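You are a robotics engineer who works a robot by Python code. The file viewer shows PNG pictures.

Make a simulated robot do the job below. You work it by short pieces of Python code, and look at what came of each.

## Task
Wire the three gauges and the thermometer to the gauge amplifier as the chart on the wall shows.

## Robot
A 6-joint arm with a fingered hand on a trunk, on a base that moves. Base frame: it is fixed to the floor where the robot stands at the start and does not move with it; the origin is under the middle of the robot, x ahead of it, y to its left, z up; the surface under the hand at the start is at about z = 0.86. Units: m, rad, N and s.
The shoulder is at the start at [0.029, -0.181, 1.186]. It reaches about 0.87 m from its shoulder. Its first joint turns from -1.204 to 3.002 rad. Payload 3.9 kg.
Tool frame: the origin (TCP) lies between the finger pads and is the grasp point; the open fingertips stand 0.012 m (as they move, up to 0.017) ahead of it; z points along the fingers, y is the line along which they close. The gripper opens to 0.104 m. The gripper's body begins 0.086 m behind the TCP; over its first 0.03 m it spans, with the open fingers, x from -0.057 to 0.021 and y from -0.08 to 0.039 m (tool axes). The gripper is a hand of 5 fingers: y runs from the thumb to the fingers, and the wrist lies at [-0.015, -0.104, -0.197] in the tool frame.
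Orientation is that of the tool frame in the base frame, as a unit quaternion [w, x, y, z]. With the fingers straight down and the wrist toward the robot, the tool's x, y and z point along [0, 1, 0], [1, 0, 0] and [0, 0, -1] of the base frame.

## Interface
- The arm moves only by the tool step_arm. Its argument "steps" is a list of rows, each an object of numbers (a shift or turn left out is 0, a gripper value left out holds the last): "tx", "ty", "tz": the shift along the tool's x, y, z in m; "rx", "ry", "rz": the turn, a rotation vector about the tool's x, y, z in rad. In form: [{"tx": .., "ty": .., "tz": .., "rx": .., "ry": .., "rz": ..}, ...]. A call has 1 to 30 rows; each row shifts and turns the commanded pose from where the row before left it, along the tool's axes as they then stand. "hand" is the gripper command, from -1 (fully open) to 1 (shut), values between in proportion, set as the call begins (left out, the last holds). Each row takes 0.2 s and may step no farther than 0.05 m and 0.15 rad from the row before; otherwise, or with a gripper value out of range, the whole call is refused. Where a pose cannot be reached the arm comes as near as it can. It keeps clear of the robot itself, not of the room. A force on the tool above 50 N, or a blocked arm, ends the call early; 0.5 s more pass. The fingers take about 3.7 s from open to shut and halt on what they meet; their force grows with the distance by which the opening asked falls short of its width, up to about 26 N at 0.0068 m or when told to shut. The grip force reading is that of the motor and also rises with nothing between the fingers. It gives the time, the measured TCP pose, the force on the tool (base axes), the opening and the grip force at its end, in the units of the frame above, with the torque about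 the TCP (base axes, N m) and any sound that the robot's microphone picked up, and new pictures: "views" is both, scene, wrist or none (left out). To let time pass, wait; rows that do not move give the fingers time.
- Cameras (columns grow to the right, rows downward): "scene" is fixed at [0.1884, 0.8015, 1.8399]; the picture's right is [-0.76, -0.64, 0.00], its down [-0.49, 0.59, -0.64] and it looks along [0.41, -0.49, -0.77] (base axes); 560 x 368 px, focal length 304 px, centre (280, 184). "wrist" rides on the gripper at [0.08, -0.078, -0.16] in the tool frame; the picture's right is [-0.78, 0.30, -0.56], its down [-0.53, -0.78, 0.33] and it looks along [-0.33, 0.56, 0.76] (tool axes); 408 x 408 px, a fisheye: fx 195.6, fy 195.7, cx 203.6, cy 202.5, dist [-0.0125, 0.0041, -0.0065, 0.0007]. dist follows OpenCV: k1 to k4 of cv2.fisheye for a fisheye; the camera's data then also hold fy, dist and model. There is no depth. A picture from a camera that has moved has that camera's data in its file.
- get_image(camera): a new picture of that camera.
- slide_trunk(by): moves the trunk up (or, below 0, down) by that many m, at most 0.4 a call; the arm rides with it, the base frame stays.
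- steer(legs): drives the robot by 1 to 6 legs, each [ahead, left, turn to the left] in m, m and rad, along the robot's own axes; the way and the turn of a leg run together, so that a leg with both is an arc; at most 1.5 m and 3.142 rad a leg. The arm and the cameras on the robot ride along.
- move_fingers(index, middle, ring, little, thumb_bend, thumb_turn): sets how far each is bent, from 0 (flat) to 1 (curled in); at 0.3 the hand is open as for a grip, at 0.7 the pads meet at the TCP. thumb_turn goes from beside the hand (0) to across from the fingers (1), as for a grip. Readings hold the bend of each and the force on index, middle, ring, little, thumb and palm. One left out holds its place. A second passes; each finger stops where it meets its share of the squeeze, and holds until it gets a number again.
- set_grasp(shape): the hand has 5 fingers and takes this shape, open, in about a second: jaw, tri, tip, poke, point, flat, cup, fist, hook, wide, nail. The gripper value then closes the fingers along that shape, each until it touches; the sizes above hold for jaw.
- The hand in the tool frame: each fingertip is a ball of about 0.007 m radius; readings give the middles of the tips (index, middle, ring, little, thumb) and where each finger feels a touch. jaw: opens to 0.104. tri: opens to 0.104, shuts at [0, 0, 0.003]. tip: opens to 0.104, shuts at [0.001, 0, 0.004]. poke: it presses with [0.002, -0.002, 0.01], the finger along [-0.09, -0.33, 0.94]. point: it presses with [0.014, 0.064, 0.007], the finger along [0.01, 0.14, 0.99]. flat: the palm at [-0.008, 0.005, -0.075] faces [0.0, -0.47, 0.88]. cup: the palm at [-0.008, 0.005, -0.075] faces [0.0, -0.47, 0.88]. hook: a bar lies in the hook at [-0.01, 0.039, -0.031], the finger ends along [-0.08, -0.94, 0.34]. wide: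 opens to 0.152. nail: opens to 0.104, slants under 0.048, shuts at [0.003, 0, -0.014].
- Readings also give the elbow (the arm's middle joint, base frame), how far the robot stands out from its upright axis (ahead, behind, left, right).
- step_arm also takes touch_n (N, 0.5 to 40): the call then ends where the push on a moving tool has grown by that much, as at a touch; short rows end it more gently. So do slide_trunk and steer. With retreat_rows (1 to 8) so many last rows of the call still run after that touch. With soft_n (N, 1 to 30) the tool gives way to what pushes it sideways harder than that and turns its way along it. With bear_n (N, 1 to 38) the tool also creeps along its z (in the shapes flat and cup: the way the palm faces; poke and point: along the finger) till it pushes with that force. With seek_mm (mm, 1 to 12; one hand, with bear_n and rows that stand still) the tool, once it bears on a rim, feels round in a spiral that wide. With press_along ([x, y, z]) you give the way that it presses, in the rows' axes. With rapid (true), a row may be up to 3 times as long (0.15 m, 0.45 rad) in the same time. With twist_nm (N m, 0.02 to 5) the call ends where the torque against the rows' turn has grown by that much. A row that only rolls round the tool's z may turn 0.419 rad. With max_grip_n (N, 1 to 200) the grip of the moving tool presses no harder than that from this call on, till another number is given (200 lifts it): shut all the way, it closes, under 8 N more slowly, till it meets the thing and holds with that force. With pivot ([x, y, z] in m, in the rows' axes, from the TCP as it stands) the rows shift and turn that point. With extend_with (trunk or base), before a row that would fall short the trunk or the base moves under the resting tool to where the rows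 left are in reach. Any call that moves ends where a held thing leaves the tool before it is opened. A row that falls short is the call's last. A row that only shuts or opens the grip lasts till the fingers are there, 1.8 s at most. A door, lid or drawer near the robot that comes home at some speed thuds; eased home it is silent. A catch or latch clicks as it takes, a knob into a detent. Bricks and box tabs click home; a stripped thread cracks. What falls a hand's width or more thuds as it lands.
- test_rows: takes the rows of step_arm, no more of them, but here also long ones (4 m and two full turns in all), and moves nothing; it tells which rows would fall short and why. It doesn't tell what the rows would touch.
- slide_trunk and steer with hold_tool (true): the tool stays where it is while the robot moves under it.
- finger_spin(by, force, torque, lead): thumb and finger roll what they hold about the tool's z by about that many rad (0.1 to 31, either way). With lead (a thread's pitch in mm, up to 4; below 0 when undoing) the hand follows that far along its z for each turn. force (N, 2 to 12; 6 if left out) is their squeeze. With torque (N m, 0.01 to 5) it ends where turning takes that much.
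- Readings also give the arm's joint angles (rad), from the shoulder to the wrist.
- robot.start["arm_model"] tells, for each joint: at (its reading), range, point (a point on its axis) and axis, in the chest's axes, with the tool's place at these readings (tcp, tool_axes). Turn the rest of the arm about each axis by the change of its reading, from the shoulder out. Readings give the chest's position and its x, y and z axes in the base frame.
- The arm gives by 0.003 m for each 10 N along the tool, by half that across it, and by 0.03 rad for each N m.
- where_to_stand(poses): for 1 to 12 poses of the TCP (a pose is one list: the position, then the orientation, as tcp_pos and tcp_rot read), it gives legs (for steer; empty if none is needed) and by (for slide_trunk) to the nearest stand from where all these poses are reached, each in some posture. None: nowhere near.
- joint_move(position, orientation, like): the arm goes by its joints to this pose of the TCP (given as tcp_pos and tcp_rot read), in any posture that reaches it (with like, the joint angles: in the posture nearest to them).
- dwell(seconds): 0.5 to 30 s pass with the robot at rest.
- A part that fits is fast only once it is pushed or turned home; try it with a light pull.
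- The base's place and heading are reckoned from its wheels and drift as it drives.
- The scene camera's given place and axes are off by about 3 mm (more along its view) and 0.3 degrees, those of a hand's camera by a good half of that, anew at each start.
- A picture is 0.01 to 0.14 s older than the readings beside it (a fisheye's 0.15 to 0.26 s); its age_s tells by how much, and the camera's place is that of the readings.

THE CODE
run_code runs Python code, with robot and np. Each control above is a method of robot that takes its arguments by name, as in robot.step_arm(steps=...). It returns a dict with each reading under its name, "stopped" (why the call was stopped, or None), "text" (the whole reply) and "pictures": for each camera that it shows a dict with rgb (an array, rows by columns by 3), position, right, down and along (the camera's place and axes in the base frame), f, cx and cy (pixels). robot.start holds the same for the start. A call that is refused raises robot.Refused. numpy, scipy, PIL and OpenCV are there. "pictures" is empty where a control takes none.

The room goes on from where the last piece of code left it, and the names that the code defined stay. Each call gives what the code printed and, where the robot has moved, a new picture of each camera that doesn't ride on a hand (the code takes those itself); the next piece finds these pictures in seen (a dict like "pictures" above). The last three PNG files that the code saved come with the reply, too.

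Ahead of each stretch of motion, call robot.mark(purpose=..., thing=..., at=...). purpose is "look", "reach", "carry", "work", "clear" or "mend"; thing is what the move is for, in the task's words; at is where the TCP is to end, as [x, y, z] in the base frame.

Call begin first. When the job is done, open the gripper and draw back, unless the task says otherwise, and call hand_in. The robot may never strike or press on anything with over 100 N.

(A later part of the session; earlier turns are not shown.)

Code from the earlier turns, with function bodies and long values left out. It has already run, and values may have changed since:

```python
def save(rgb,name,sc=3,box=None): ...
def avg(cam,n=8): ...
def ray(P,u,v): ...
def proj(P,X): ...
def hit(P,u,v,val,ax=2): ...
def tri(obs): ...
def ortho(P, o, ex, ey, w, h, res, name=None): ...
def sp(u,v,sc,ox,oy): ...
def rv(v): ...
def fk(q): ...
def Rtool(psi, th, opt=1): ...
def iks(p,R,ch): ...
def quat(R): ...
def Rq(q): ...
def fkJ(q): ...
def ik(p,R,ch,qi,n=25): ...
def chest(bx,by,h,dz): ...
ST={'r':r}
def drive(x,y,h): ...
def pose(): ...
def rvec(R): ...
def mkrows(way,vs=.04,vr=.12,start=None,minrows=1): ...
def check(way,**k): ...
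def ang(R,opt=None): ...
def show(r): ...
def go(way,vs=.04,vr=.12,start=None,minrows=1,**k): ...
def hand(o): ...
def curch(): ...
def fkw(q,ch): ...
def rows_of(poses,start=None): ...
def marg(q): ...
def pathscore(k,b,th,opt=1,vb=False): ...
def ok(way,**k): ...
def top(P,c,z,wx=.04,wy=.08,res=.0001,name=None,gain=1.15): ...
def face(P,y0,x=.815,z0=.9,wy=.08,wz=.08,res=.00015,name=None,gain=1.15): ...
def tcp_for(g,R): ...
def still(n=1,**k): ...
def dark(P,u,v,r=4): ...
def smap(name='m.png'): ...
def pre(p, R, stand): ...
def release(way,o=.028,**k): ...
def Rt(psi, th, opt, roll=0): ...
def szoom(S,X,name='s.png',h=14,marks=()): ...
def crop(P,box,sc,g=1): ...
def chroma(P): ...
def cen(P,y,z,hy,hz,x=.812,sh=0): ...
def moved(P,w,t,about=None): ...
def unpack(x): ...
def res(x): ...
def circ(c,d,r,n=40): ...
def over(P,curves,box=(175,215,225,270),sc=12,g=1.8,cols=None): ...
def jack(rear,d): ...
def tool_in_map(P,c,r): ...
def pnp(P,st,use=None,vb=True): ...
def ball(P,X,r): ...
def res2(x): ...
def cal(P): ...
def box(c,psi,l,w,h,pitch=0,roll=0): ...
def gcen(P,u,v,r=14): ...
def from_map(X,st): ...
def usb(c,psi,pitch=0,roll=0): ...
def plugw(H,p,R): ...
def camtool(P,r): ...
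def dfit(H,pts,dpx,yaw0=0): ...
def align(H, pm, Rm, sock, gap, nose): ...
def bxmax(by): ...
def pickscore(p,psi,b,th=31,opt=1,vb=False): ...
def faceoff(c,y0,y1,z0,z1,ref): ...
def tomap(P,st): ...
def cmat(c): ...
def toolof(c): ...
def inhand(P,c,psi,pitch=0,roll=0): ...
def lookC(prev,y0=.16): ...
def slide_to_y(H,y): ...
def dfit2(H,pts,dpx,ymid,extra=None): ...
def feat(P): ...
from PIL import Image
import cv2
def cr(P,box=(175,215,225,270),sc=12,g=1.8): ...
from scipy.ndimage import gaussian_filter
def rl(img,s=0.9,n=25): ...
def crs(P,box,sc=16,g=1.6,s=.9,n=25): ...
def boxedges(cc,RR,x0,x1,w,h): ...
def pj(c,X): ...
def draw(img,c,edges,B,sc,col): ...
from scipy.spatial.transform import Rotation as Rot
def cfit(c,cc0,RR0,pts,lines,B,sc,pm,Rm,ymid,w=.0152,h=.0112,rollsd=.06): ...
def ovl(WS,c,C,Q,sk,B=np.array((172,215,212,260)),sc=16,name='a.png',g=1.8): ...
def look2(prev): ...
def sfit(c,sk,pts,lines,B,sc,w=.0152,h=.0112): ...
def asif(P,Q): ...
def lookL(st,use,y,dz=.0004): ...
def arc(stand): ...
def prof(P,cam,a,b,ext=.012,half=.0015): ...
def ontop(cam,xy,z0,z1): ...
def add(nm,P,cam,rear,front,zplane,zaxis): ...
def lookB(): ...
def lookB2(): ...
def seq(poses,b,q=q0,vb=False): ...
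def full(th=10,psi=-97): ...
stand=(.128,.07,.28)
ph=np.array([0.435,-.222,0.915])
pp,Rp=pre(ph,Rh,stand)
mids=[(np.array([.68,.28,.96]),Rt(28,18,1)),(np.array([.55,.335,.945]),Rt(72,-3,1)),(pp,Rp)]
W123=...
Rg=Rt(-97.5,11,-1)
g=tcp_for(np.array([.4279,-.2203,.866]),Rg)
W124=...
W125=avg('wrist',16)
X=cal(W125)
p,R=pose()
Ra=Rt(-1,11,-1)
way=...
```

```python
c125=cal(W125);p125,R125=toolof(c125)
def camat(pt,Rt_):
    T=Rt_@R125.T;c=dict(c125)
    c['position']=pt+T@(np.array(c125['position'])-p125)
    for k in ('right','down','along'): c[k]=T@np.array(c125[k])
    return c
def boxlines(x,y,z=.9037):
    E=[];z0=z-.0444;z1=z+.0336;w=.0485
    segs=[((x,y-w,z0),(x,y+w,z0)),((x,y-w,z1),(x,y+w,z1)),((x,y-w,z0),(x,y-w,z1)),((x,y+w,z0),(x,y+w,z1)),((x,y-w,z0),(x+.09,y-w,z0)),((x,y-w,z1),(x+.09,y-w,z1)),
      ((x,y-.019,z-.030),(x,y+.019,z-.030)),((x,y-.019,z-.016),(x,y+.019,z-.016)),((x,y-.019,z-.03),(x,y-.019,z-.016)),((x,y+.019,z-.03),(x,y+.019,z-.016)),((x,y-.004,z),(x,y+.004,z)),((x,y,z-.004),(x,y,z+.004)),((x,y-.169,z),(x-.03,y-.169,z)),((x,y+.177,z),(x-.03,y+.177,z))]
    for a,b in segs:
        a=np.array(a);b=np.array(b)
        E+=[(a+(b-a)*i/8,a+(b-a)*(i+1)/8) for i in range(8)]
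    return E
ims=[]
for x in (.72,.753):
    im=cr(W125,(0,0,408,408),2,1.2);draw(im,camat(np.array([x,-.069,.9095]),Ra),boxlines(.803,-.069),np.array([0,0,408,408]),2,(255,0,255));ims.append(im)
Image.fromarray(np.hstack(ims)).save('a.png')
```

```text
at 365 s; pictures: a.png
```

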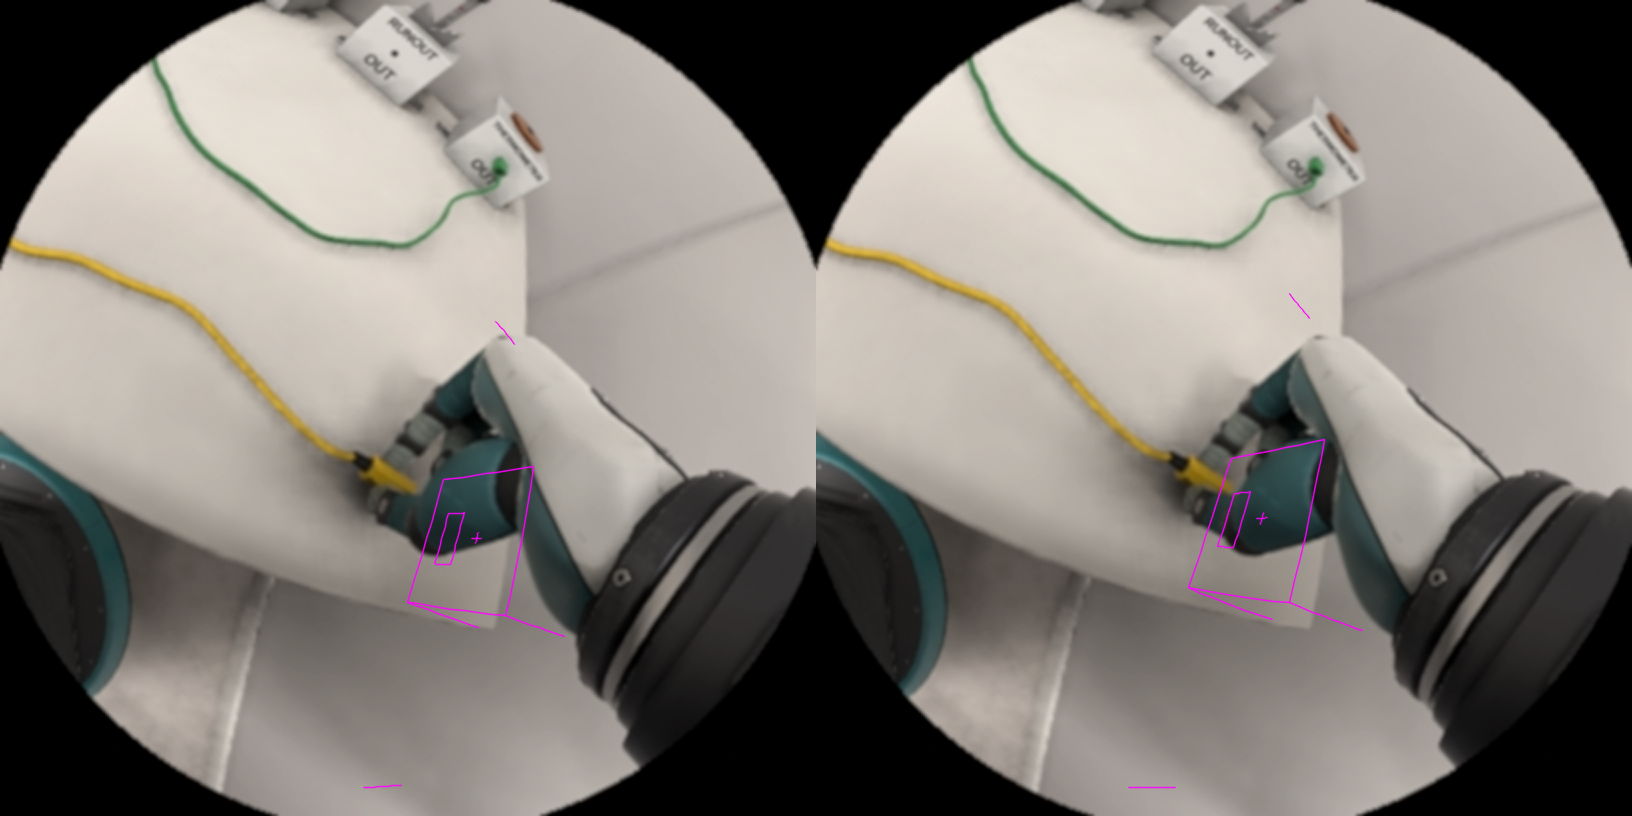

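```python
p,R=pose()
Ra=Rt(-2.5,10.9,-1);pa=np.array([.683,-.066,.9095])
way=[(p+[0,0,.015],R),(np.array([.465,-.195,.897]),Rt(-84,11,-1)),(np.array([.56,-.12,.903]),Rt(-45,11,-1)),(np.array([.645,-.072,.908]),Rt(-10,11,-1)),(pa,Ra)]
robot.mark(purpose='carry',thing='yellow plug to the RUNOUT gauge socket',at=[.75,-.069,.9095])
r=go(way,vs=.022,vr=.1,start=(p+[0,0,-.0035],R))
W126=avg('wrist',16);X=cal(W126);X['rgb']=rl(W126['rgb'],.9,15);print(toolof(X)[0])
top(asif(X,W125),[.428,-.225],.8662,wx=.07,wy=.10,name='w.png',gain=1.3)
face(X,-.085,x=.803,z0=.9,wy=.14,wz=.1,res=.00015,name='b.png')
save(W126['rgb'],'a.png',2)
```

```text
t 369.1 stop: None p [0.6841, -0.0654, 0.905] ang [-2.66 10.33 -0.11] F [-0.1, -0.9, -0.5] T [0.0, 0.0, 0.0] op 0.0081 ff 5.1 [4.2, 0.0, 0.0, 0.0, 4.1, 0.1] tips [0.001, 0.0106, 0.0047] [-0.0013, -0.0133, 0.0033]
   > touch: [[0.0021, 0.0055, 0.0053], -, -, -, [-0.0008, -0.0066, 0.0048]]
   > joints allow a turn about the tool's z of: [1.745, -0.698]
[ 0.6829 -0.0646  0.9053]
at 369 s; pictures: scene, w.png, b.png, a.png
```

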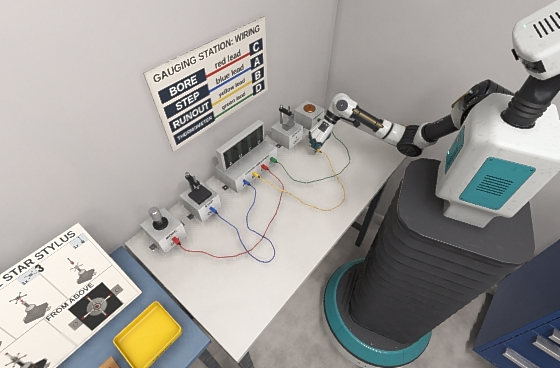

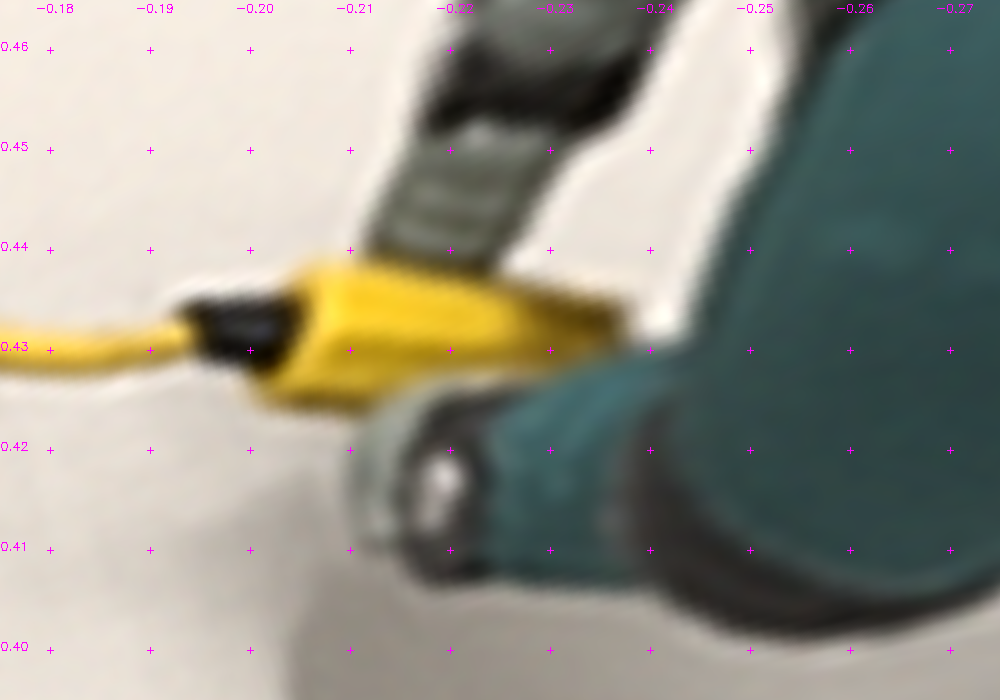

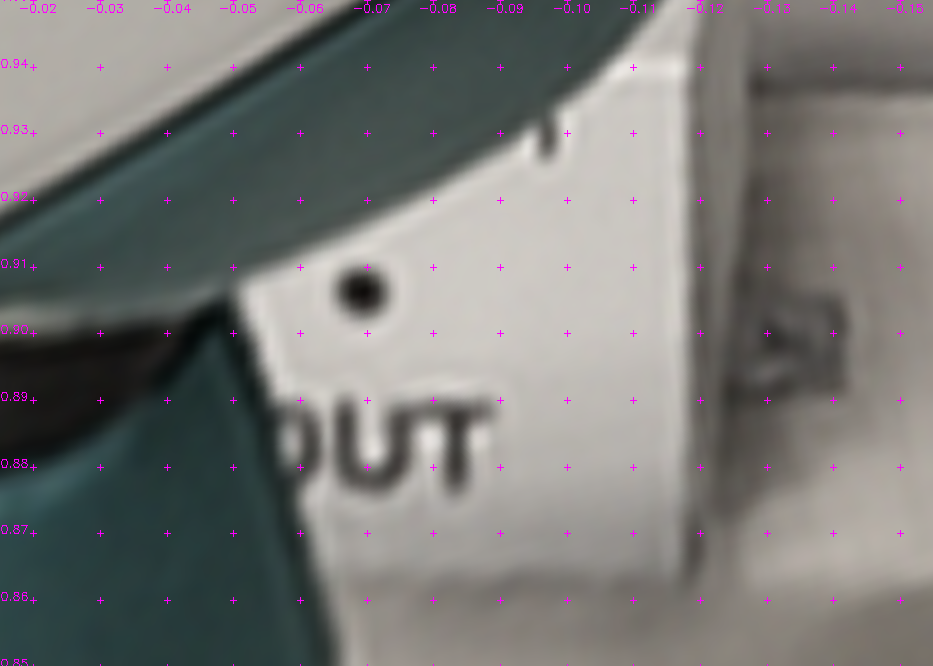

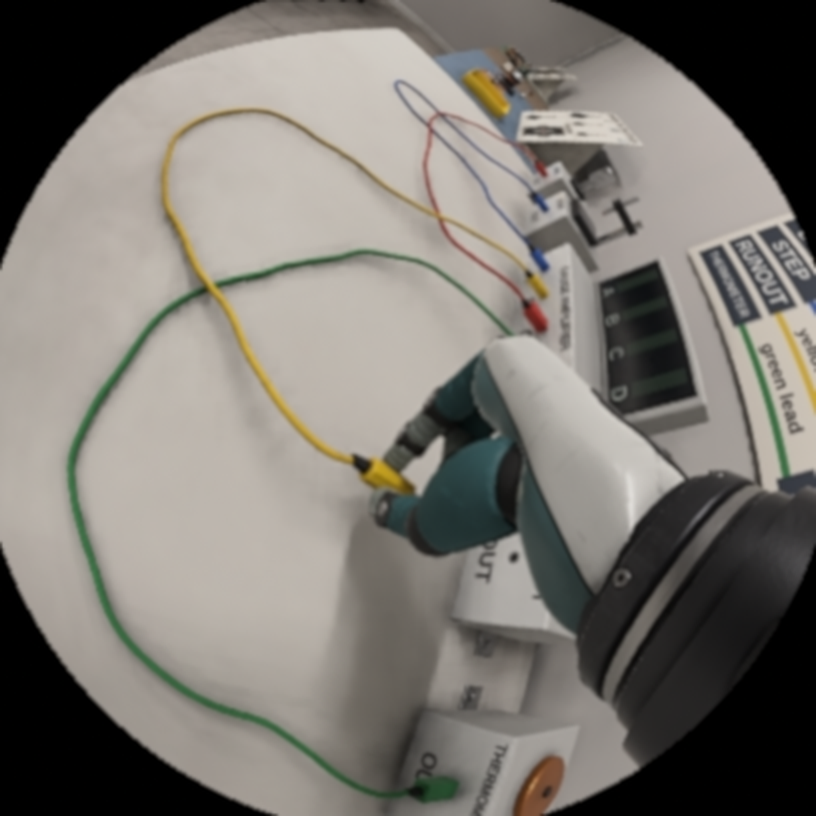

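```python
p,R=pose()
Rn=Rt(-4,10.85,-1);pn=p+np.array([.068,-.0018,.0047])
robot.mark(purpose='carry',thing='yellow plug to the RUNOUT gauge socket',at=list(pn))
r=go([(pn,Rn)],vs=.012)
W127=avg('wrist',24);X=cal(W127);X['rgb']=rl(W127['rgb'],.9,15);print(toolof(X))
top(asif(X,W125),[.428,-.225],.8662,wx=.07,wy=.10,name='w.png',gain=1.3)
face(X,-.085,x=.803,z0=.9,wy=.14,wz=.1,res=.00015,name='b.png')
save(W127['rgb'],'a.png',2)
```

```text
t 371.6 stop: None p [0.7499, -0.068, 0.9091] ang [-4.28 10.69 -0.18] F [0.4, -0.1, -0.4] T [-0.01, 0.01, -0.01] op 0.0081 ff 4.8 [4.3, 0.1, 0.0, 0.0, 4.1, 0.1] tips [0.001, 0.0106, 0.0047] [-0.0013, -0.0133, 0.0033]
   > touch: [[0.0011, 0.0063, 0.004], -, -, -, [0.0001, -0.0076, 0.005]]
   > joints allow a turn about the tool's z of: [3.84, -0.873]
(array([ 0.7494, -0.0682,  0.9102]), array([[-0.9801,  0.0738,  0.1845],
       [ 0.0719,  0.9973, -0.0172],
       [-0.1852, -0.0036, -0.9827]]))
at 372 s; pictures: scene, w.png, b.png, a.png
```

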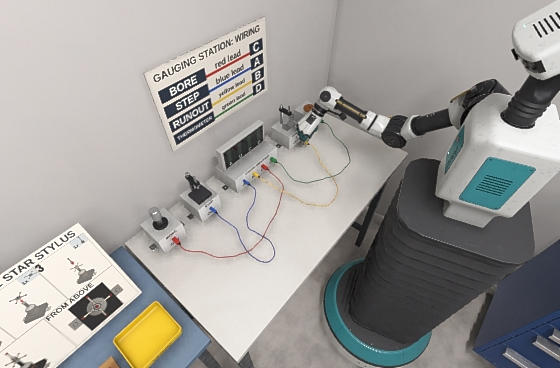

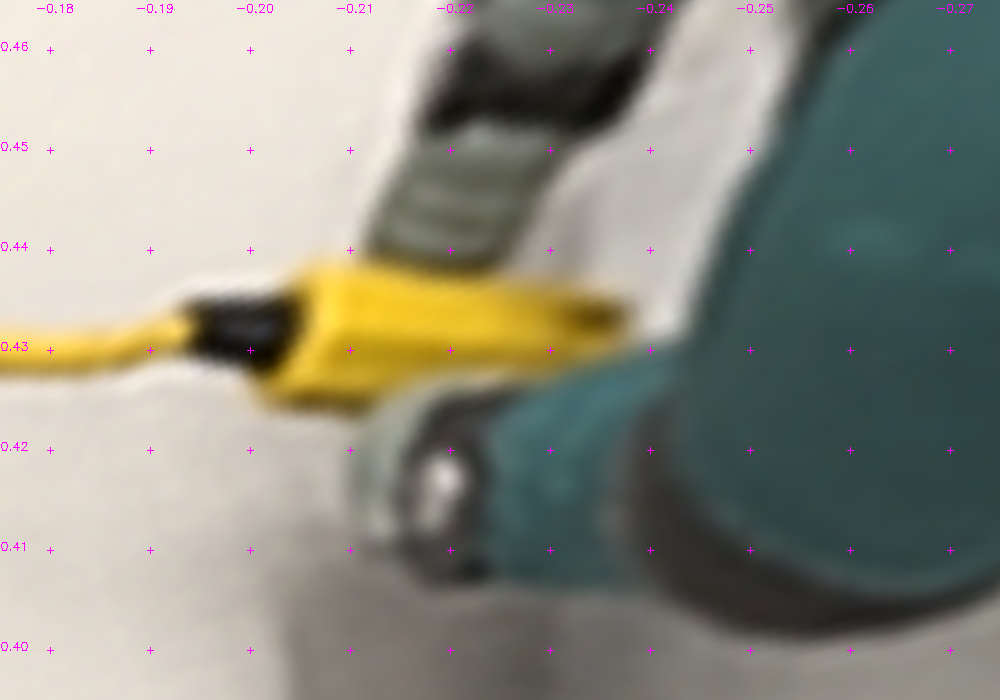

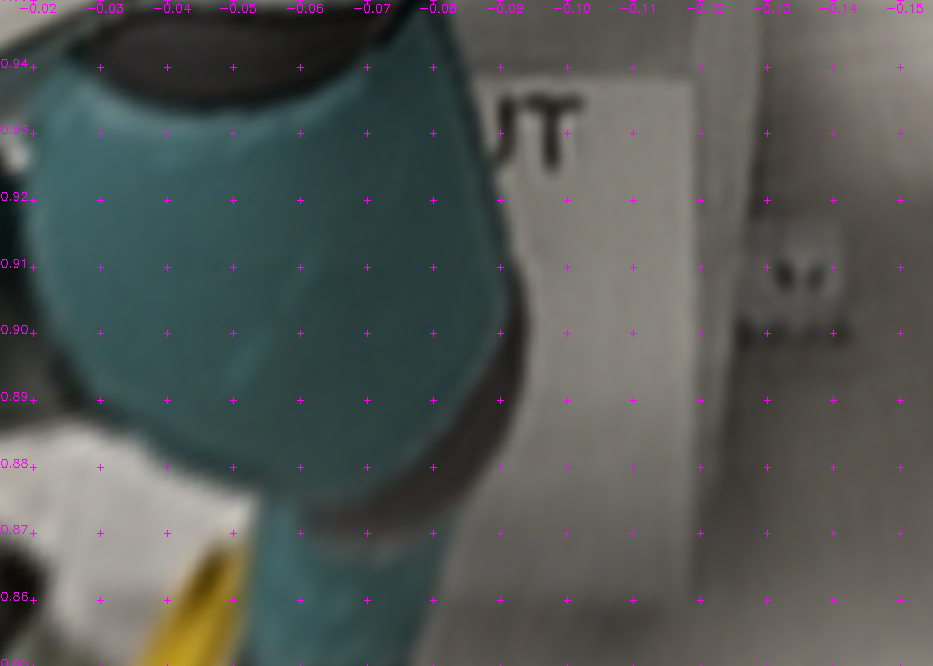

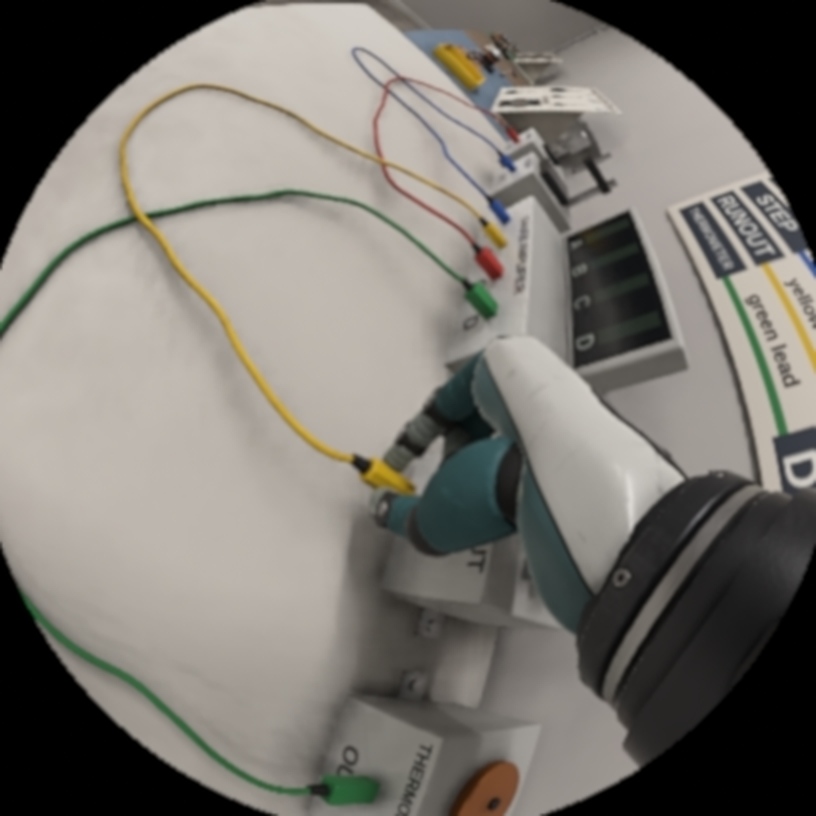

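```python
def strip(P,cam,O,hd,name=None):
    u=np.array([np.cos(np.radians(hd)),np.sin(np.radians(hd)),0]);nl=np.array([-u[1],u[0],0])
    ts=np.arange(-.015,.05,.0001);ls=np.arange(.014,-.014,-.0001)
    G=np.array(O)+ts[None,:,None]*u+ls[:,None,None]*nl
    UV=np.array(proj(cam,G.reshape(-1,3))).reshape(len(ls),len(ts),2).astype(np.float32)
    raw=cv2.remap(P['rgb'].astype(np.float32),UV[...,0],UV[...,1],cv2.INTER_CUBIC)
    a=cv2.remap(rl(P['rgb'],.9,15).astype(np.float32),UV[...,0],UV[...,1],cv2.INTER_CUBIC)
    def edge(t,l0,l1,sg,ch=2):
        pr=raw[:,abs(ts-t)<.001,ch].mean(1);g=np.gradient(gaussian_filter(pr,3))*sg;m=(ls>l0)&(ls<l1);w=np.clip(g[m]-g[m].max()*.6,0,None)
        return float(round((ls[m]*w).sum()/w.sum()*1e3,1))
    print(' far',[(t,edge(t*1e-3,.004,.011,-1)) for t in (6,8,12,16,22,25,28,31)])
    print(' near',[(t,edge(t*1e-3,-.011,-.004,1)) for t in (1,3,5,7,10)])
    print(' relief',[(t,edge(t*1e-3,0,.008,-1,1),edge(t*1e-3,-.008,0,1,1)) for t in (-7,-5,-3)])
    a=np.clip(a*1.3,0,255).astype(np.uint8).copy()
    for l in (68,140,212): cv2.line(a,(0,l),(650,l),(255,0,255),1)
    return a
a1=strip(W124,cal(W124),[.4315,-.2022,.8662],-97.7)
a2=strip(W125,c125,[.4331,-.2035,.8662],-95)
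a3=strip(W127,c125,[.4316,-.2035,.8662],-95)
a4=strip(W126,c125,[.4316,-.2035,.8662],-95)
Image.fromarray(np.vstack([np.hstack([a1,a2]),np.hstack([a4,a3])])).save('a.png')
```

```text
far [(6, 6.6), (8, 6.6), (12, 6.4), (16, 6.5), (22, 6.4), (25, 6.3), (28, 6.2), (31, 6.0)]
 near [(1, -7.4), (3, -7.3), (5, -7.6), (7, -7.4), (10, -7.5)]
 relief [(-7, 2.9, -3.6), (-5, 3.1, -3.9), (-3, 3.5, -4.1)]
 far [(6, 8.0), (8, 8.3), (12, 8.0), (16, 7.6), (22, 5.4), (25, 5.5), (28, 5.1), (31, 5.3)]
 near [(1, -8.6), (3, -8.0), (5, -8.1), (7, -8.4), (10, -6.0)]
 relief [(-7, 2.8, -3.8), (-5, 2.9, -4.1), (-3, 3.2, -4.4)]
 far [(6, 7.4), (8, 8.4), (12, 9.6), (16, 9.2), (22, 6.4), (25, 6.9), (28, 6.3), (31, 6.2)]
 near [(1, -7.7), (3, -7.6), (5, -7.6), (7, -7.6), (10, -6.0)]
 relief [(-7, 2.8, -3.4), (-5, 3.1, -3.6), (-3, 3.4, -4.1)]
 far [(6, 7.6), (8, 8.9), (12, 9.6), (16, 9.2), (22, 7.3), (25, 7.0), (28, 6.5), (31, 6.3)]
 near [(1, -7.7), (3, -7.6), (5, -7.6), (7, -7.6), (10, -6.1)]
 relief [(-7, 2.8, -3.5), (-5, 3.1, -3.6), (-3, 3.4, -4.1)]
at 372 s; pictures: a.png
```

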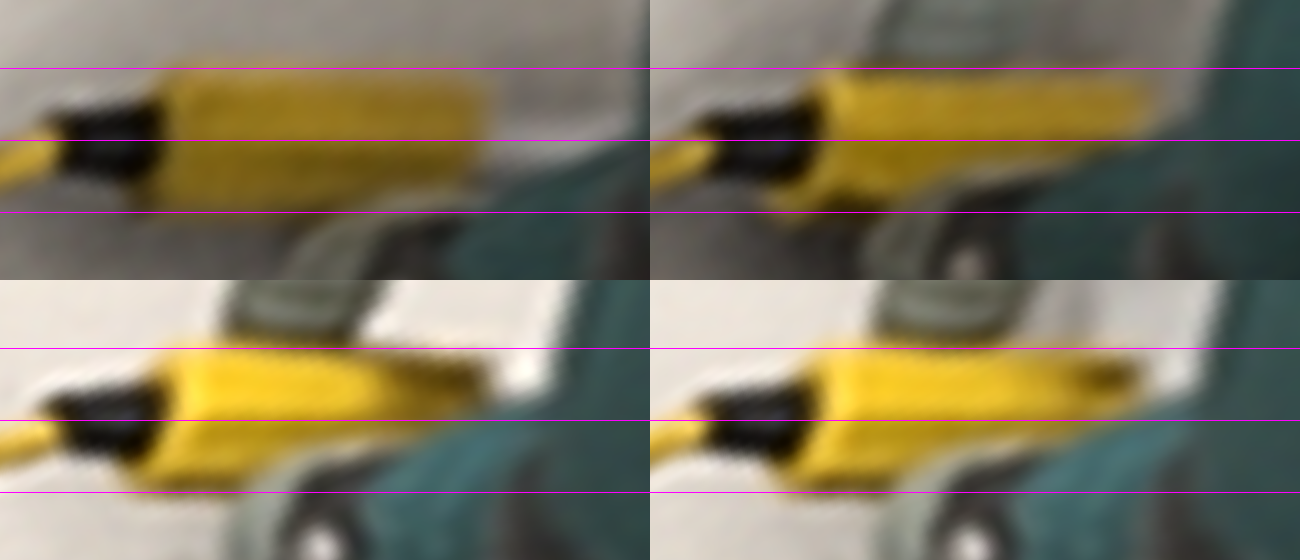

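```python
p,R=pose()
d=np.array([1,-.026,0])
Rn=Rot.from_rotvec([0,0,np.radians(1.5)]).as_matrix()@R
p1=p+np.array([.004,.0012,-.0002])
robot.mark(purpose='work',thing='yellow plug into the RUNOUT gauge socket',at=list(p1+d*.0155))
r=go([(p1,Rn),(p1+d*.0165,Rn)],vs=.0014,vr=.015,touch_n=3)
def lookR(x=.803):
    W=avg('wrist',20);X=cal(W);X['rgb']=rl(W['rgb'],.9,15);print(toolof(X)[0])
    top(asif(X,W125),[.428,-.225],.8662,wx=.07,wy=.10,name='w.png',gain=1.3)
    face(X,-.085,x=x,z0=.9,wy=.14,wz=.1,res=.00015,name='b.png')
    return W,X
W128,X=lookR()
```

```text
t 375.7 stop: stopped in row 17: the force on the tool changed by as much as was asked; the commanded pose now lies on the row's line, as far along as the tool got p [0.7693, -0.0683, 0.9108] ang [-2.65 10.56 -0.1 ] F [-0.1, -1.3, 0.5] T [-0.01, -0.01, 0.02] op 0.0089 ff 10.4 [8.6, 0.0, 0.0, 0.0, 9.1, 0.0] tips [0.0022, 0.0099, 0.0041] [0.0007, -0.0139, 0.0026]
   > touch: [[0.0022, 0.0057, 0.004], -, -, -, [-0.0001, -0.0075, 0.0036]]
   > joints allow a turn about the tool's z of: [3.491, -0.524]
   > stopped in row 17: the force on the tool changed by as much as was asked; the commanded pose now lies on the row's line, as far along as the tool got
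[ 0.7683 -0.0672  0.9098]
at 376 s; pictures: scene, w.png, b.png
```

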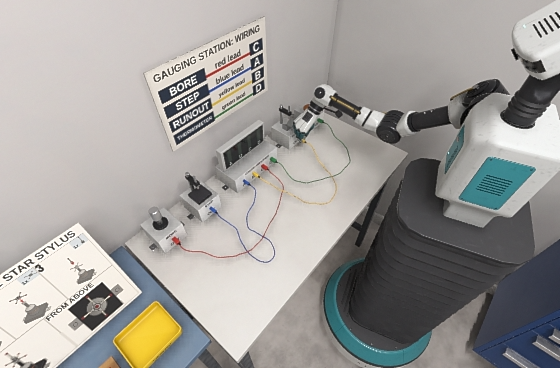

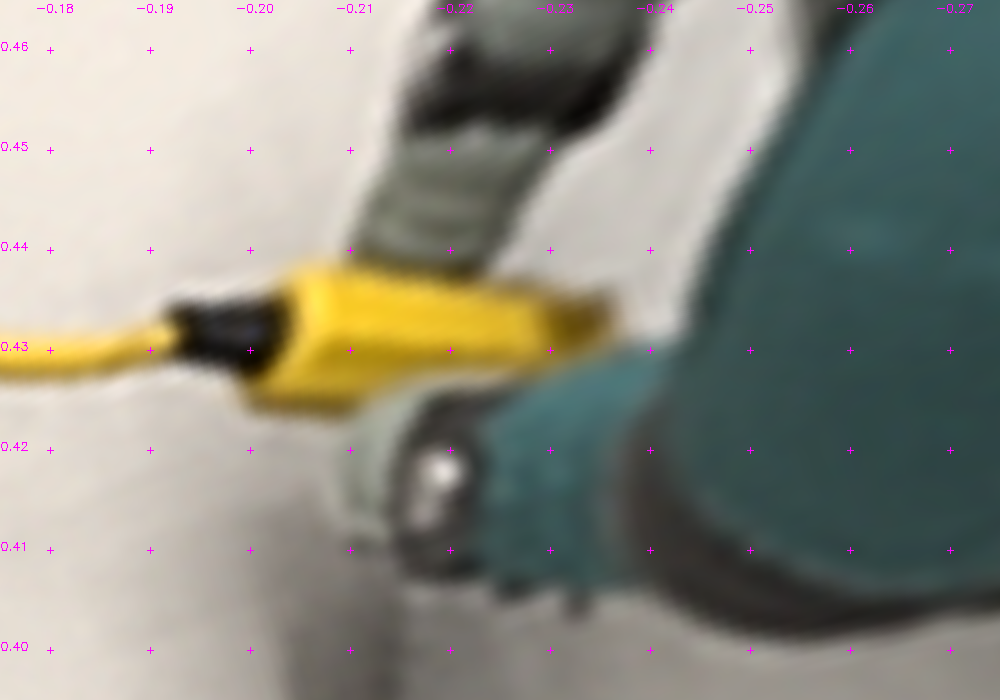

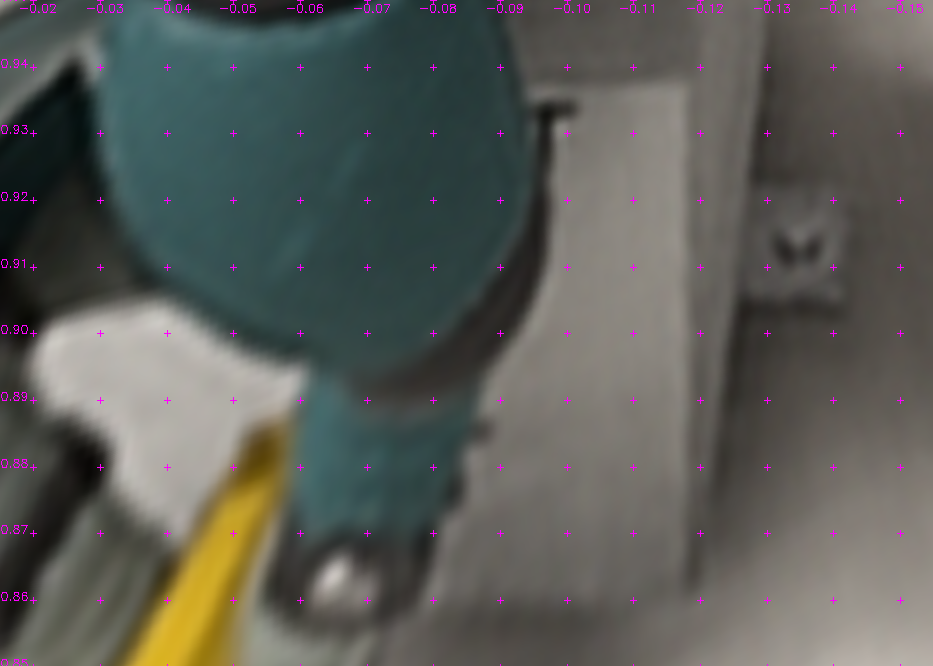

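```python
p,R=pose()
Rn=Rt(9,42,-1);pn=p+np.array([-.0046,-.0013,-.0026])
if ok([(pn,Rn),(pn+d*.03,Rn)]):
    robot.mark(purpose='work',thing='yellow plug in the RUNOUT gauge socket',at=list(pn))
    r=still(1,hand=hand(.022),max_grip_n=200)
    r=go([(pn,Rn)],vs=.004,vr=.1,start=(p,R))
    W129=avg('wrist',20);X=cal(W129);X['rgb']=rl(W129['rgb'],.9,15);pm,Rm=toolof(X);print(pm)
    top(X,[.775,-.069],.9040,wx=.09,wy=.08,name='w.png',gain=1.3)
    face(X,-.085,x=.803,z0=.9,wy=.14,wz=.1,res=.00015,name='b.png')
    Image.fromarray(cr(X,(160,200,240,290),9,1.3)).save('a.png')
```

```text
every row is in reach
t 377.1 stop: None p [0.7689, -0.0679, 0.9108] ang [-2.66 10.44 -0.1 ] F [-0.6, -0.3, -0.5] T [0.0, -0.01, 0.04] op 0.0211 ff 0.1 [0.0, 0.0, 0.0, 0.1, 0.0, 0.0] tips [0.0001, 0.0186, 0.0043] [0.0, -0.0192, 0.0034]
   > mean force: [0.0, -0.06, 0.13]
   > joints allow a turn about the tool's z of: [3.491, -0.524]
t 379.3 stop: None p [0.7638, -0.0687, 0.9079] ang [ 9.18 41.95 -0.08] F [-0.4, 0.3, 0.1] T [-0.07, 0.0, 0.0] op 0.0211 ff 0.1 [0.0, 0.0, 0.1, 0.0, 0.0, 0.0] tips [0.0001, 0.0186, 0.0043] [0.0, -0.0192, 0.0034]
   > joints allow a turn about the tool's z of: [1.222, -1.396]
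[ 0.7635 -0.068   0.9085]
at 379 s; pictures: scene, w.png, b.png, a.png
```

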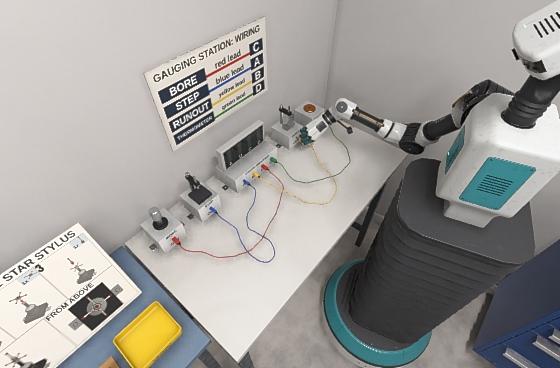

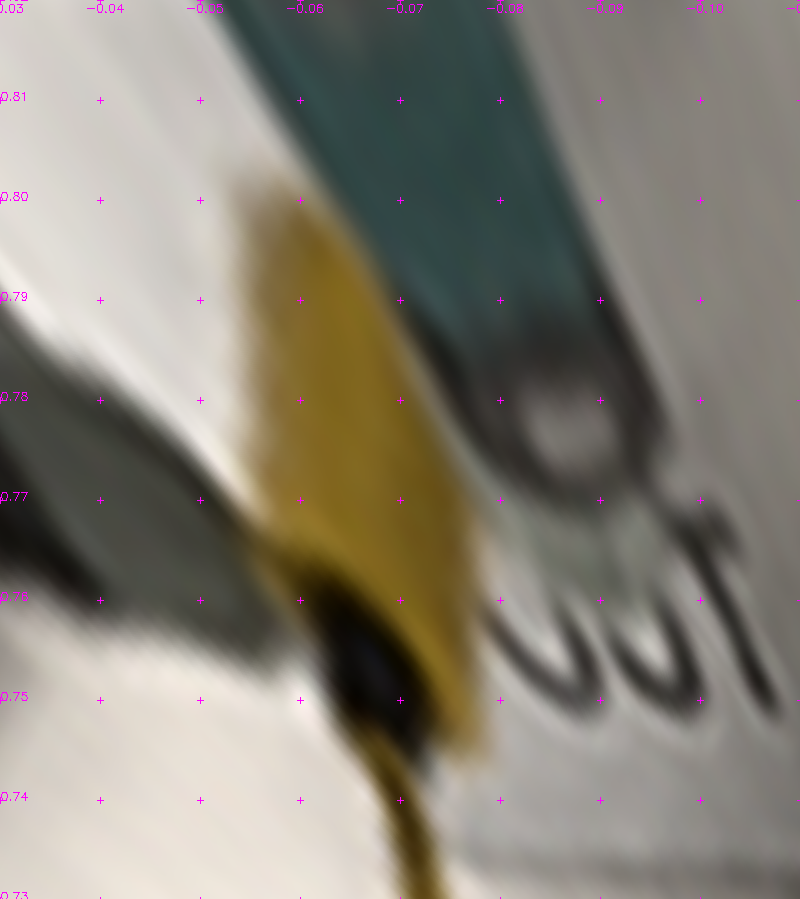

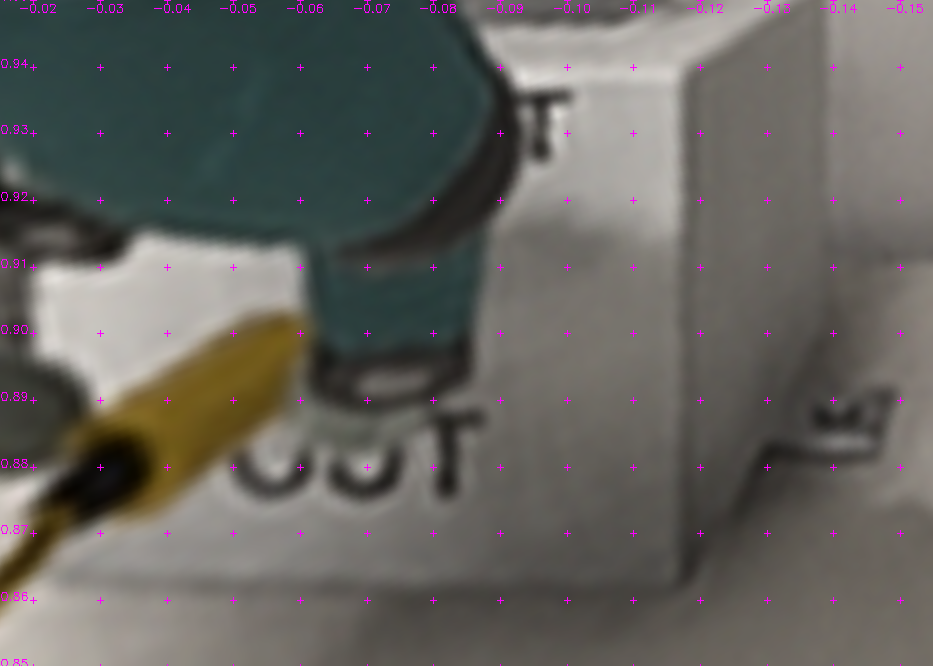

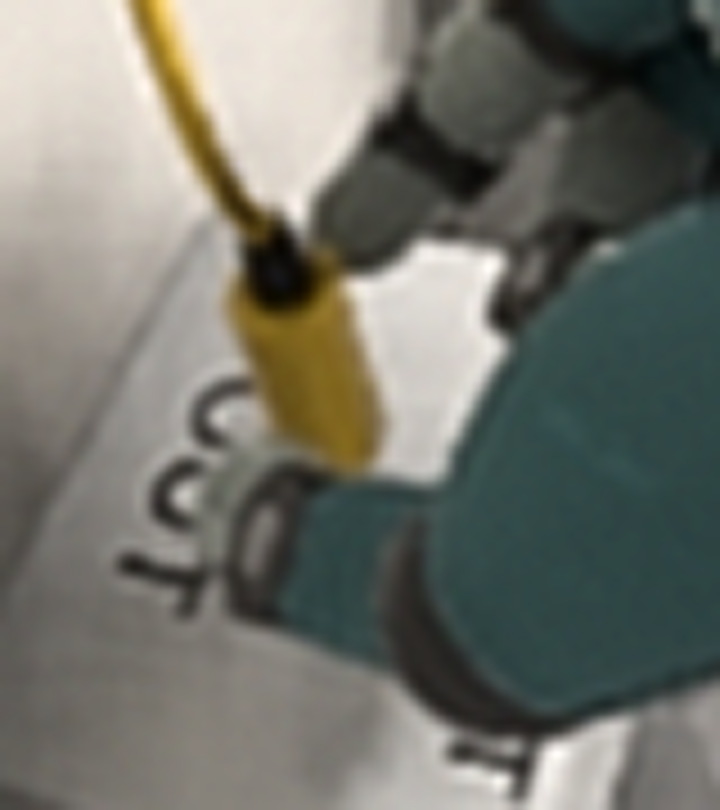

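```python
r=still(1,hand=1)
p,R=pose()
robot.mark(purpose='work',thing='yellow plug home in the RUNOUT gauge socket',at=list(p+d*.021))
if r['finger forces'][0]>8:
    r=go([(p+d*.031+[0,-.0008,-.0005],R)],vs=.002,touch_n=22)
def lookR2():
    W=avg('wrist',20);X=cal(W);X['rgb']=rl(W['rgb'],.9,15);pm,Rm=toolof(X);print(pm)
    top(X,[.785,-.069],.9045,wx=.09,wy=.08,name='w.png',gain=1.3)
    face(X,-.085,x=.803,z0=.9,wy=.14,wz=.1,res=.00015,name='b.png')
    Image.fromarray(cr(X,(160,200,240,290),9,1.3)).save('a.png')
    return W,X
W130,X=lookR2()
```

```text
t 380.8 stop: None p [0.7636, -0.069, 0.908] ang [ 8.82 41.85 -0.06] F [1.4, -1.1, 0.1] T [0.01, -0.01, -0.05] op 0.0086 ff 25.6 [22.4, 0.0, 0.0, 0.1, 23.2, 0.1] tips [0.0012, 0.0111, 0.0044] [0.0002, -0.0113, 0.0016]
   > mean force: [0.5, -0.37, 0.27]
   > touch: [[0.0016, 0.0077, 0.0038], -, -, -, [0.0006, -0.0069, 0.0036]]
   > joints allow a turn about the tool's z of: [1.222, -1.396]
t 384.6 stop: None p [0.7848, -0.0692, 0.9094] ang [ 9.31 41.87  0.25] F [-15.9, -0.3, 6.5] T [0.0, 0.08, 0.02] op 0.0094 ff 26.1 [26.2, 0.0, 0.0, 0.0, 27.1, 0.0] tips [0.0012, 0.0111, 0.0044] [0.0047, -0.0101, 0.0016]
   > touch: [[0.0021, 0.0069, 0.0042], -, -, -, [0.0036, -0.0057, 0.0026]]
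   > joints allow a turn about the tool's z of: [1.222, -1.396]
[ 0.7857 -0.0701  0.9107]
at 385 s; pictures: scene, w.png, b.png, a.png
```

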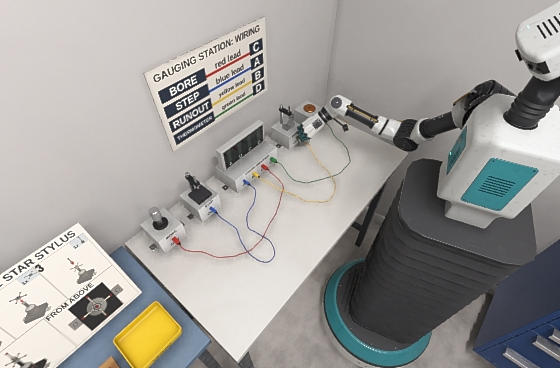

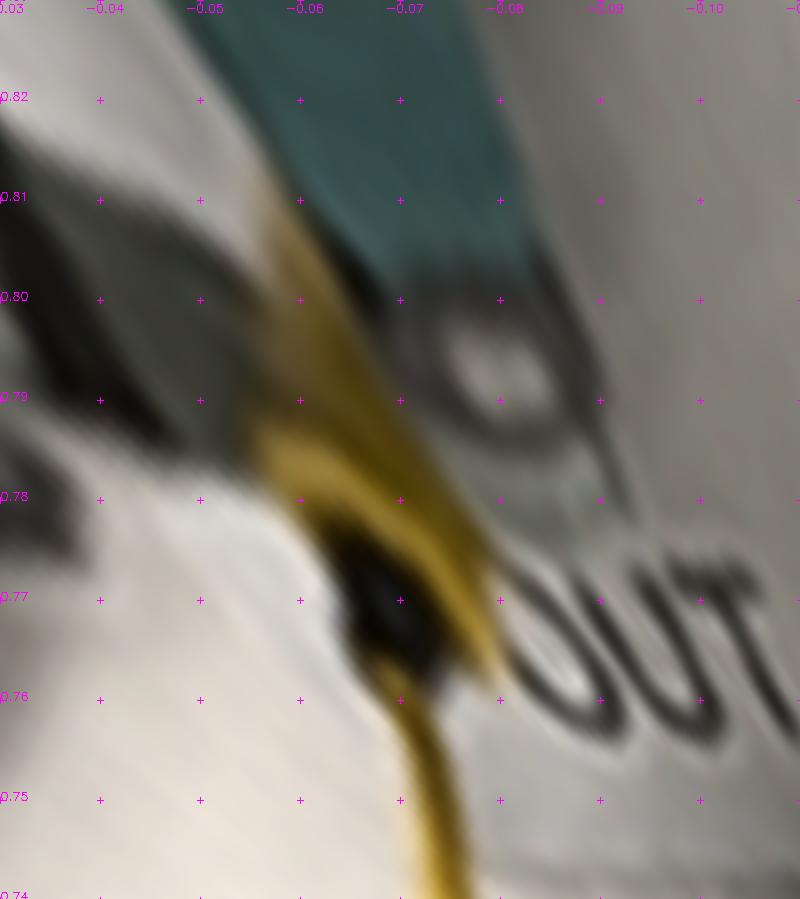

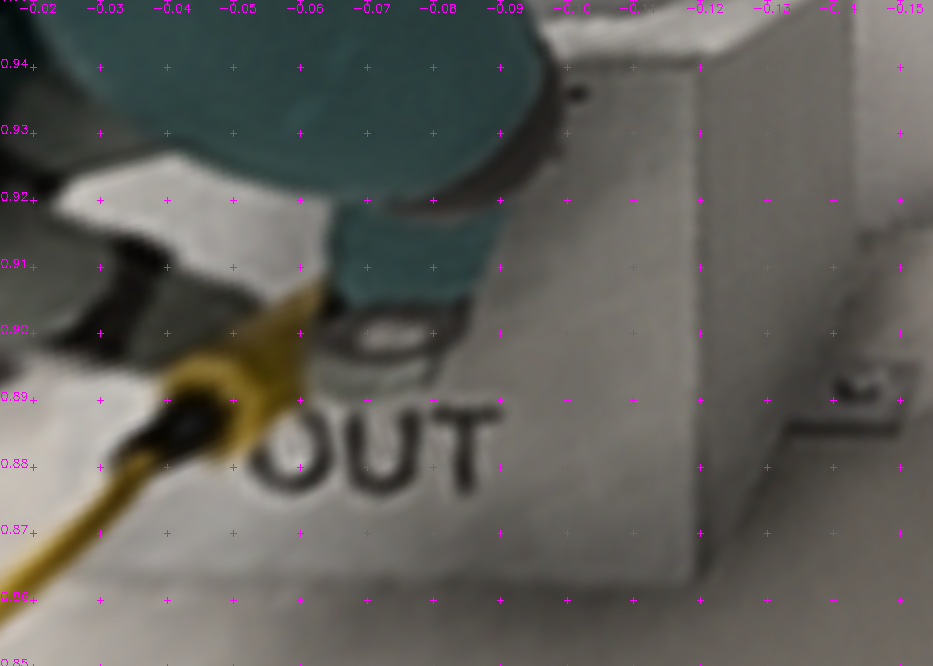

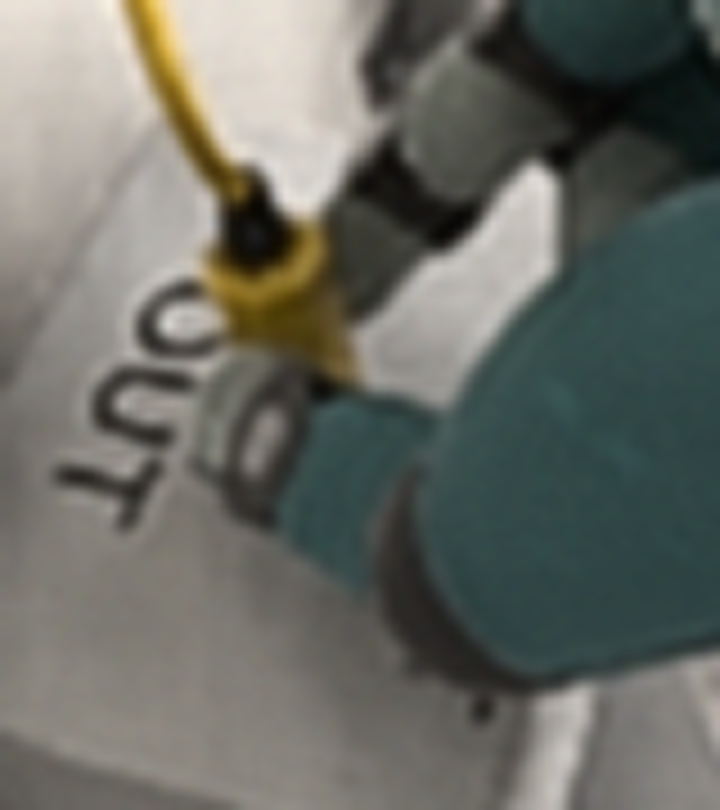

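```python
p,R=pose()
r=go([(p+d*.002+[0,0,.002],R),(p+d*.0065+[0,0,.0025],R)],vs=.0015,touch_n=8)
W131,X=lookR2()
```

```text
t 386.3 stop: None p [0.7901, -0.0713, 0.9115] ang [ 9.48 41.86  0.06] F [-18.9, 0.0, 4.6] T [0.0, 0.1, 0.08] op 0.0095 ff 26.2 [26.1, 0.1, 0.0, 0.0, 27.2, 0.0] tips [0.0012, 0.0111, 0.0044] [0.0072, -0.0093, 0.0013]
   > touch: [[0.002, 0.0071, 0.0036], -, -, -, [0.0061, -0.0049, 0.0024]]
   > joints allow a turn about the tool's z of: [1.222, -1.396]
   > heard: snap
[ 0.7892 -0.0702  0.9111]
at 386 s; pictures: scene, w.png, b.png, a.png
```

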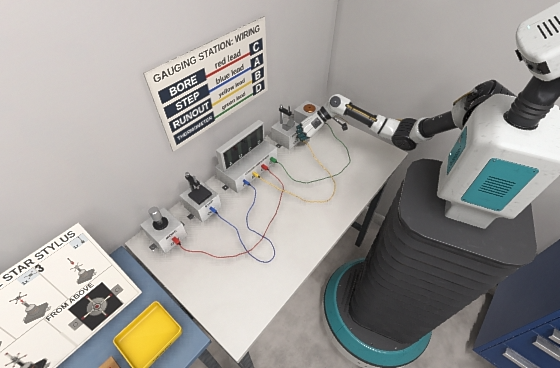

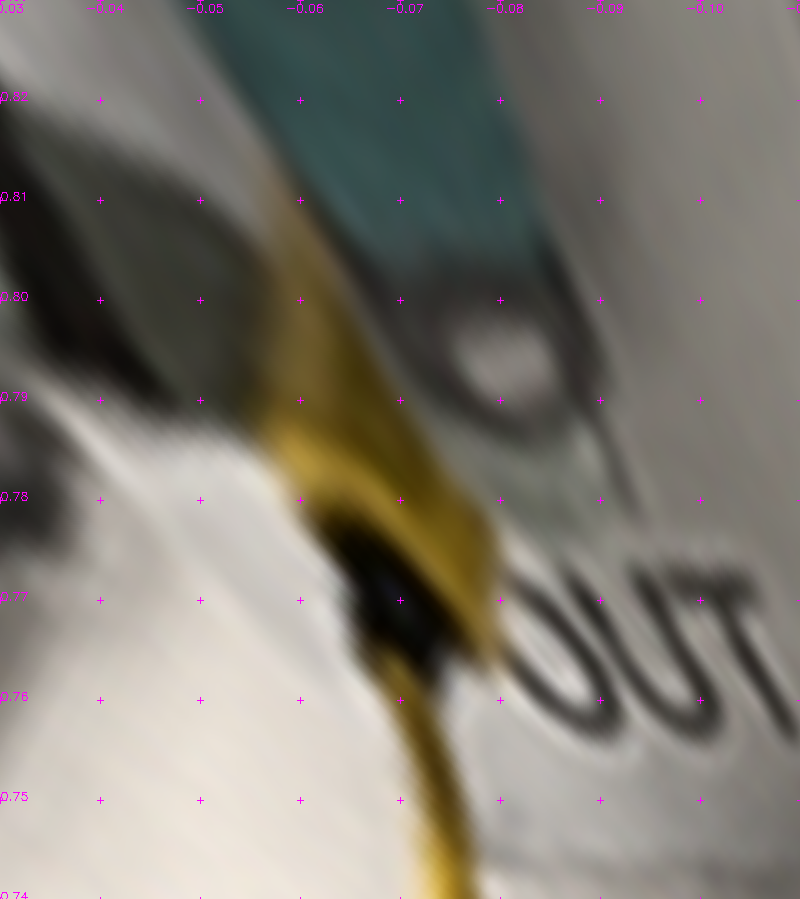

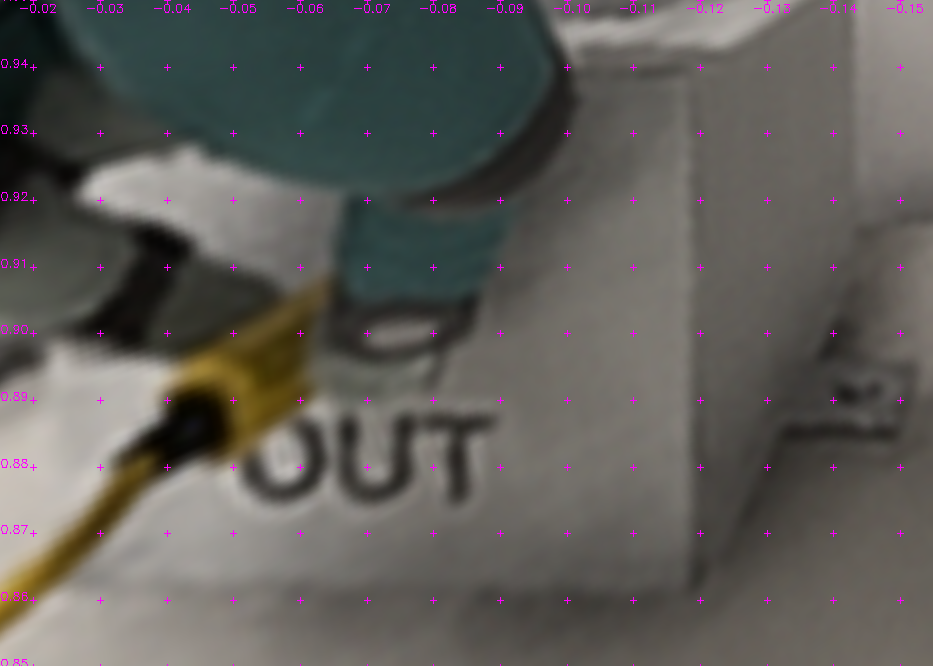

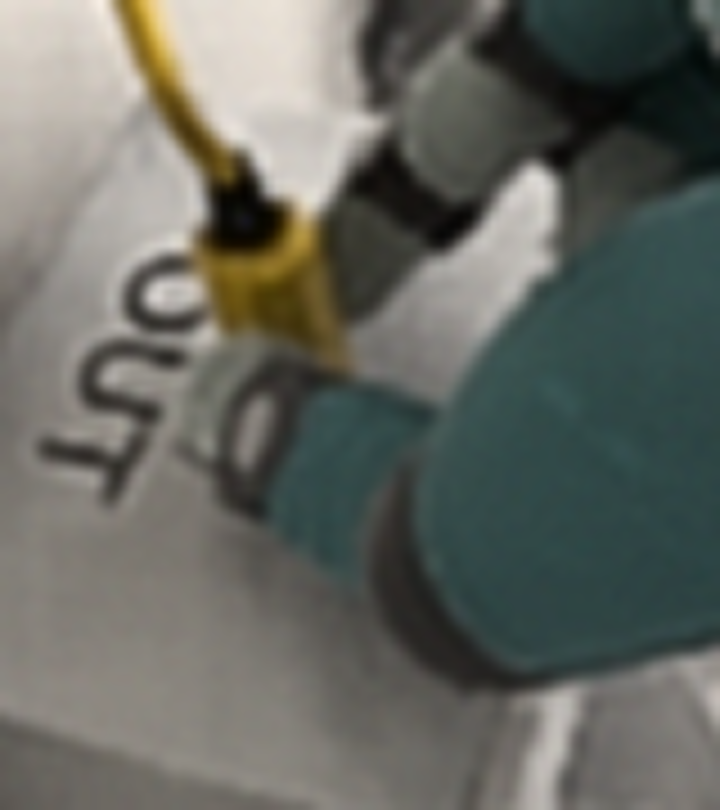

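```python
p,R=pose()
robot.mark(purpose='work',thing='light pull on yellow plug in the RUNOUT socket',at=list(p-d*.004))
r=go([(p-d*.0155+[0,0,.0005],R)],vs=.0035)
W132,X=lookR2()
```

```text
t 387.7 stop: None p [0.7878, -0.071, 0.9122] ang [ 9.11 42.33  0.04] F [2.7, -0.9, 2.1] T [0.01, -0.02, -0.04] op 0.0087 ff 26.0 [23.9, 0.1, 0.1, 0.1, 24.0, 0.1] tips [0.0012, 0.0111, 0.0044] [0.0044, -0.0102, 0.0019]
   > touch: [[0.0022, 0.0073, 0.0037], -, -, -, [0.0048, -0.0048, 0.003]]
   > joints allow a turn about the tool's z of: [1.222, -1.396]
[ 0.7879 -0.0683  0.9107]
at 388 s; pictures: scene, w.png, b.png, a.png
```

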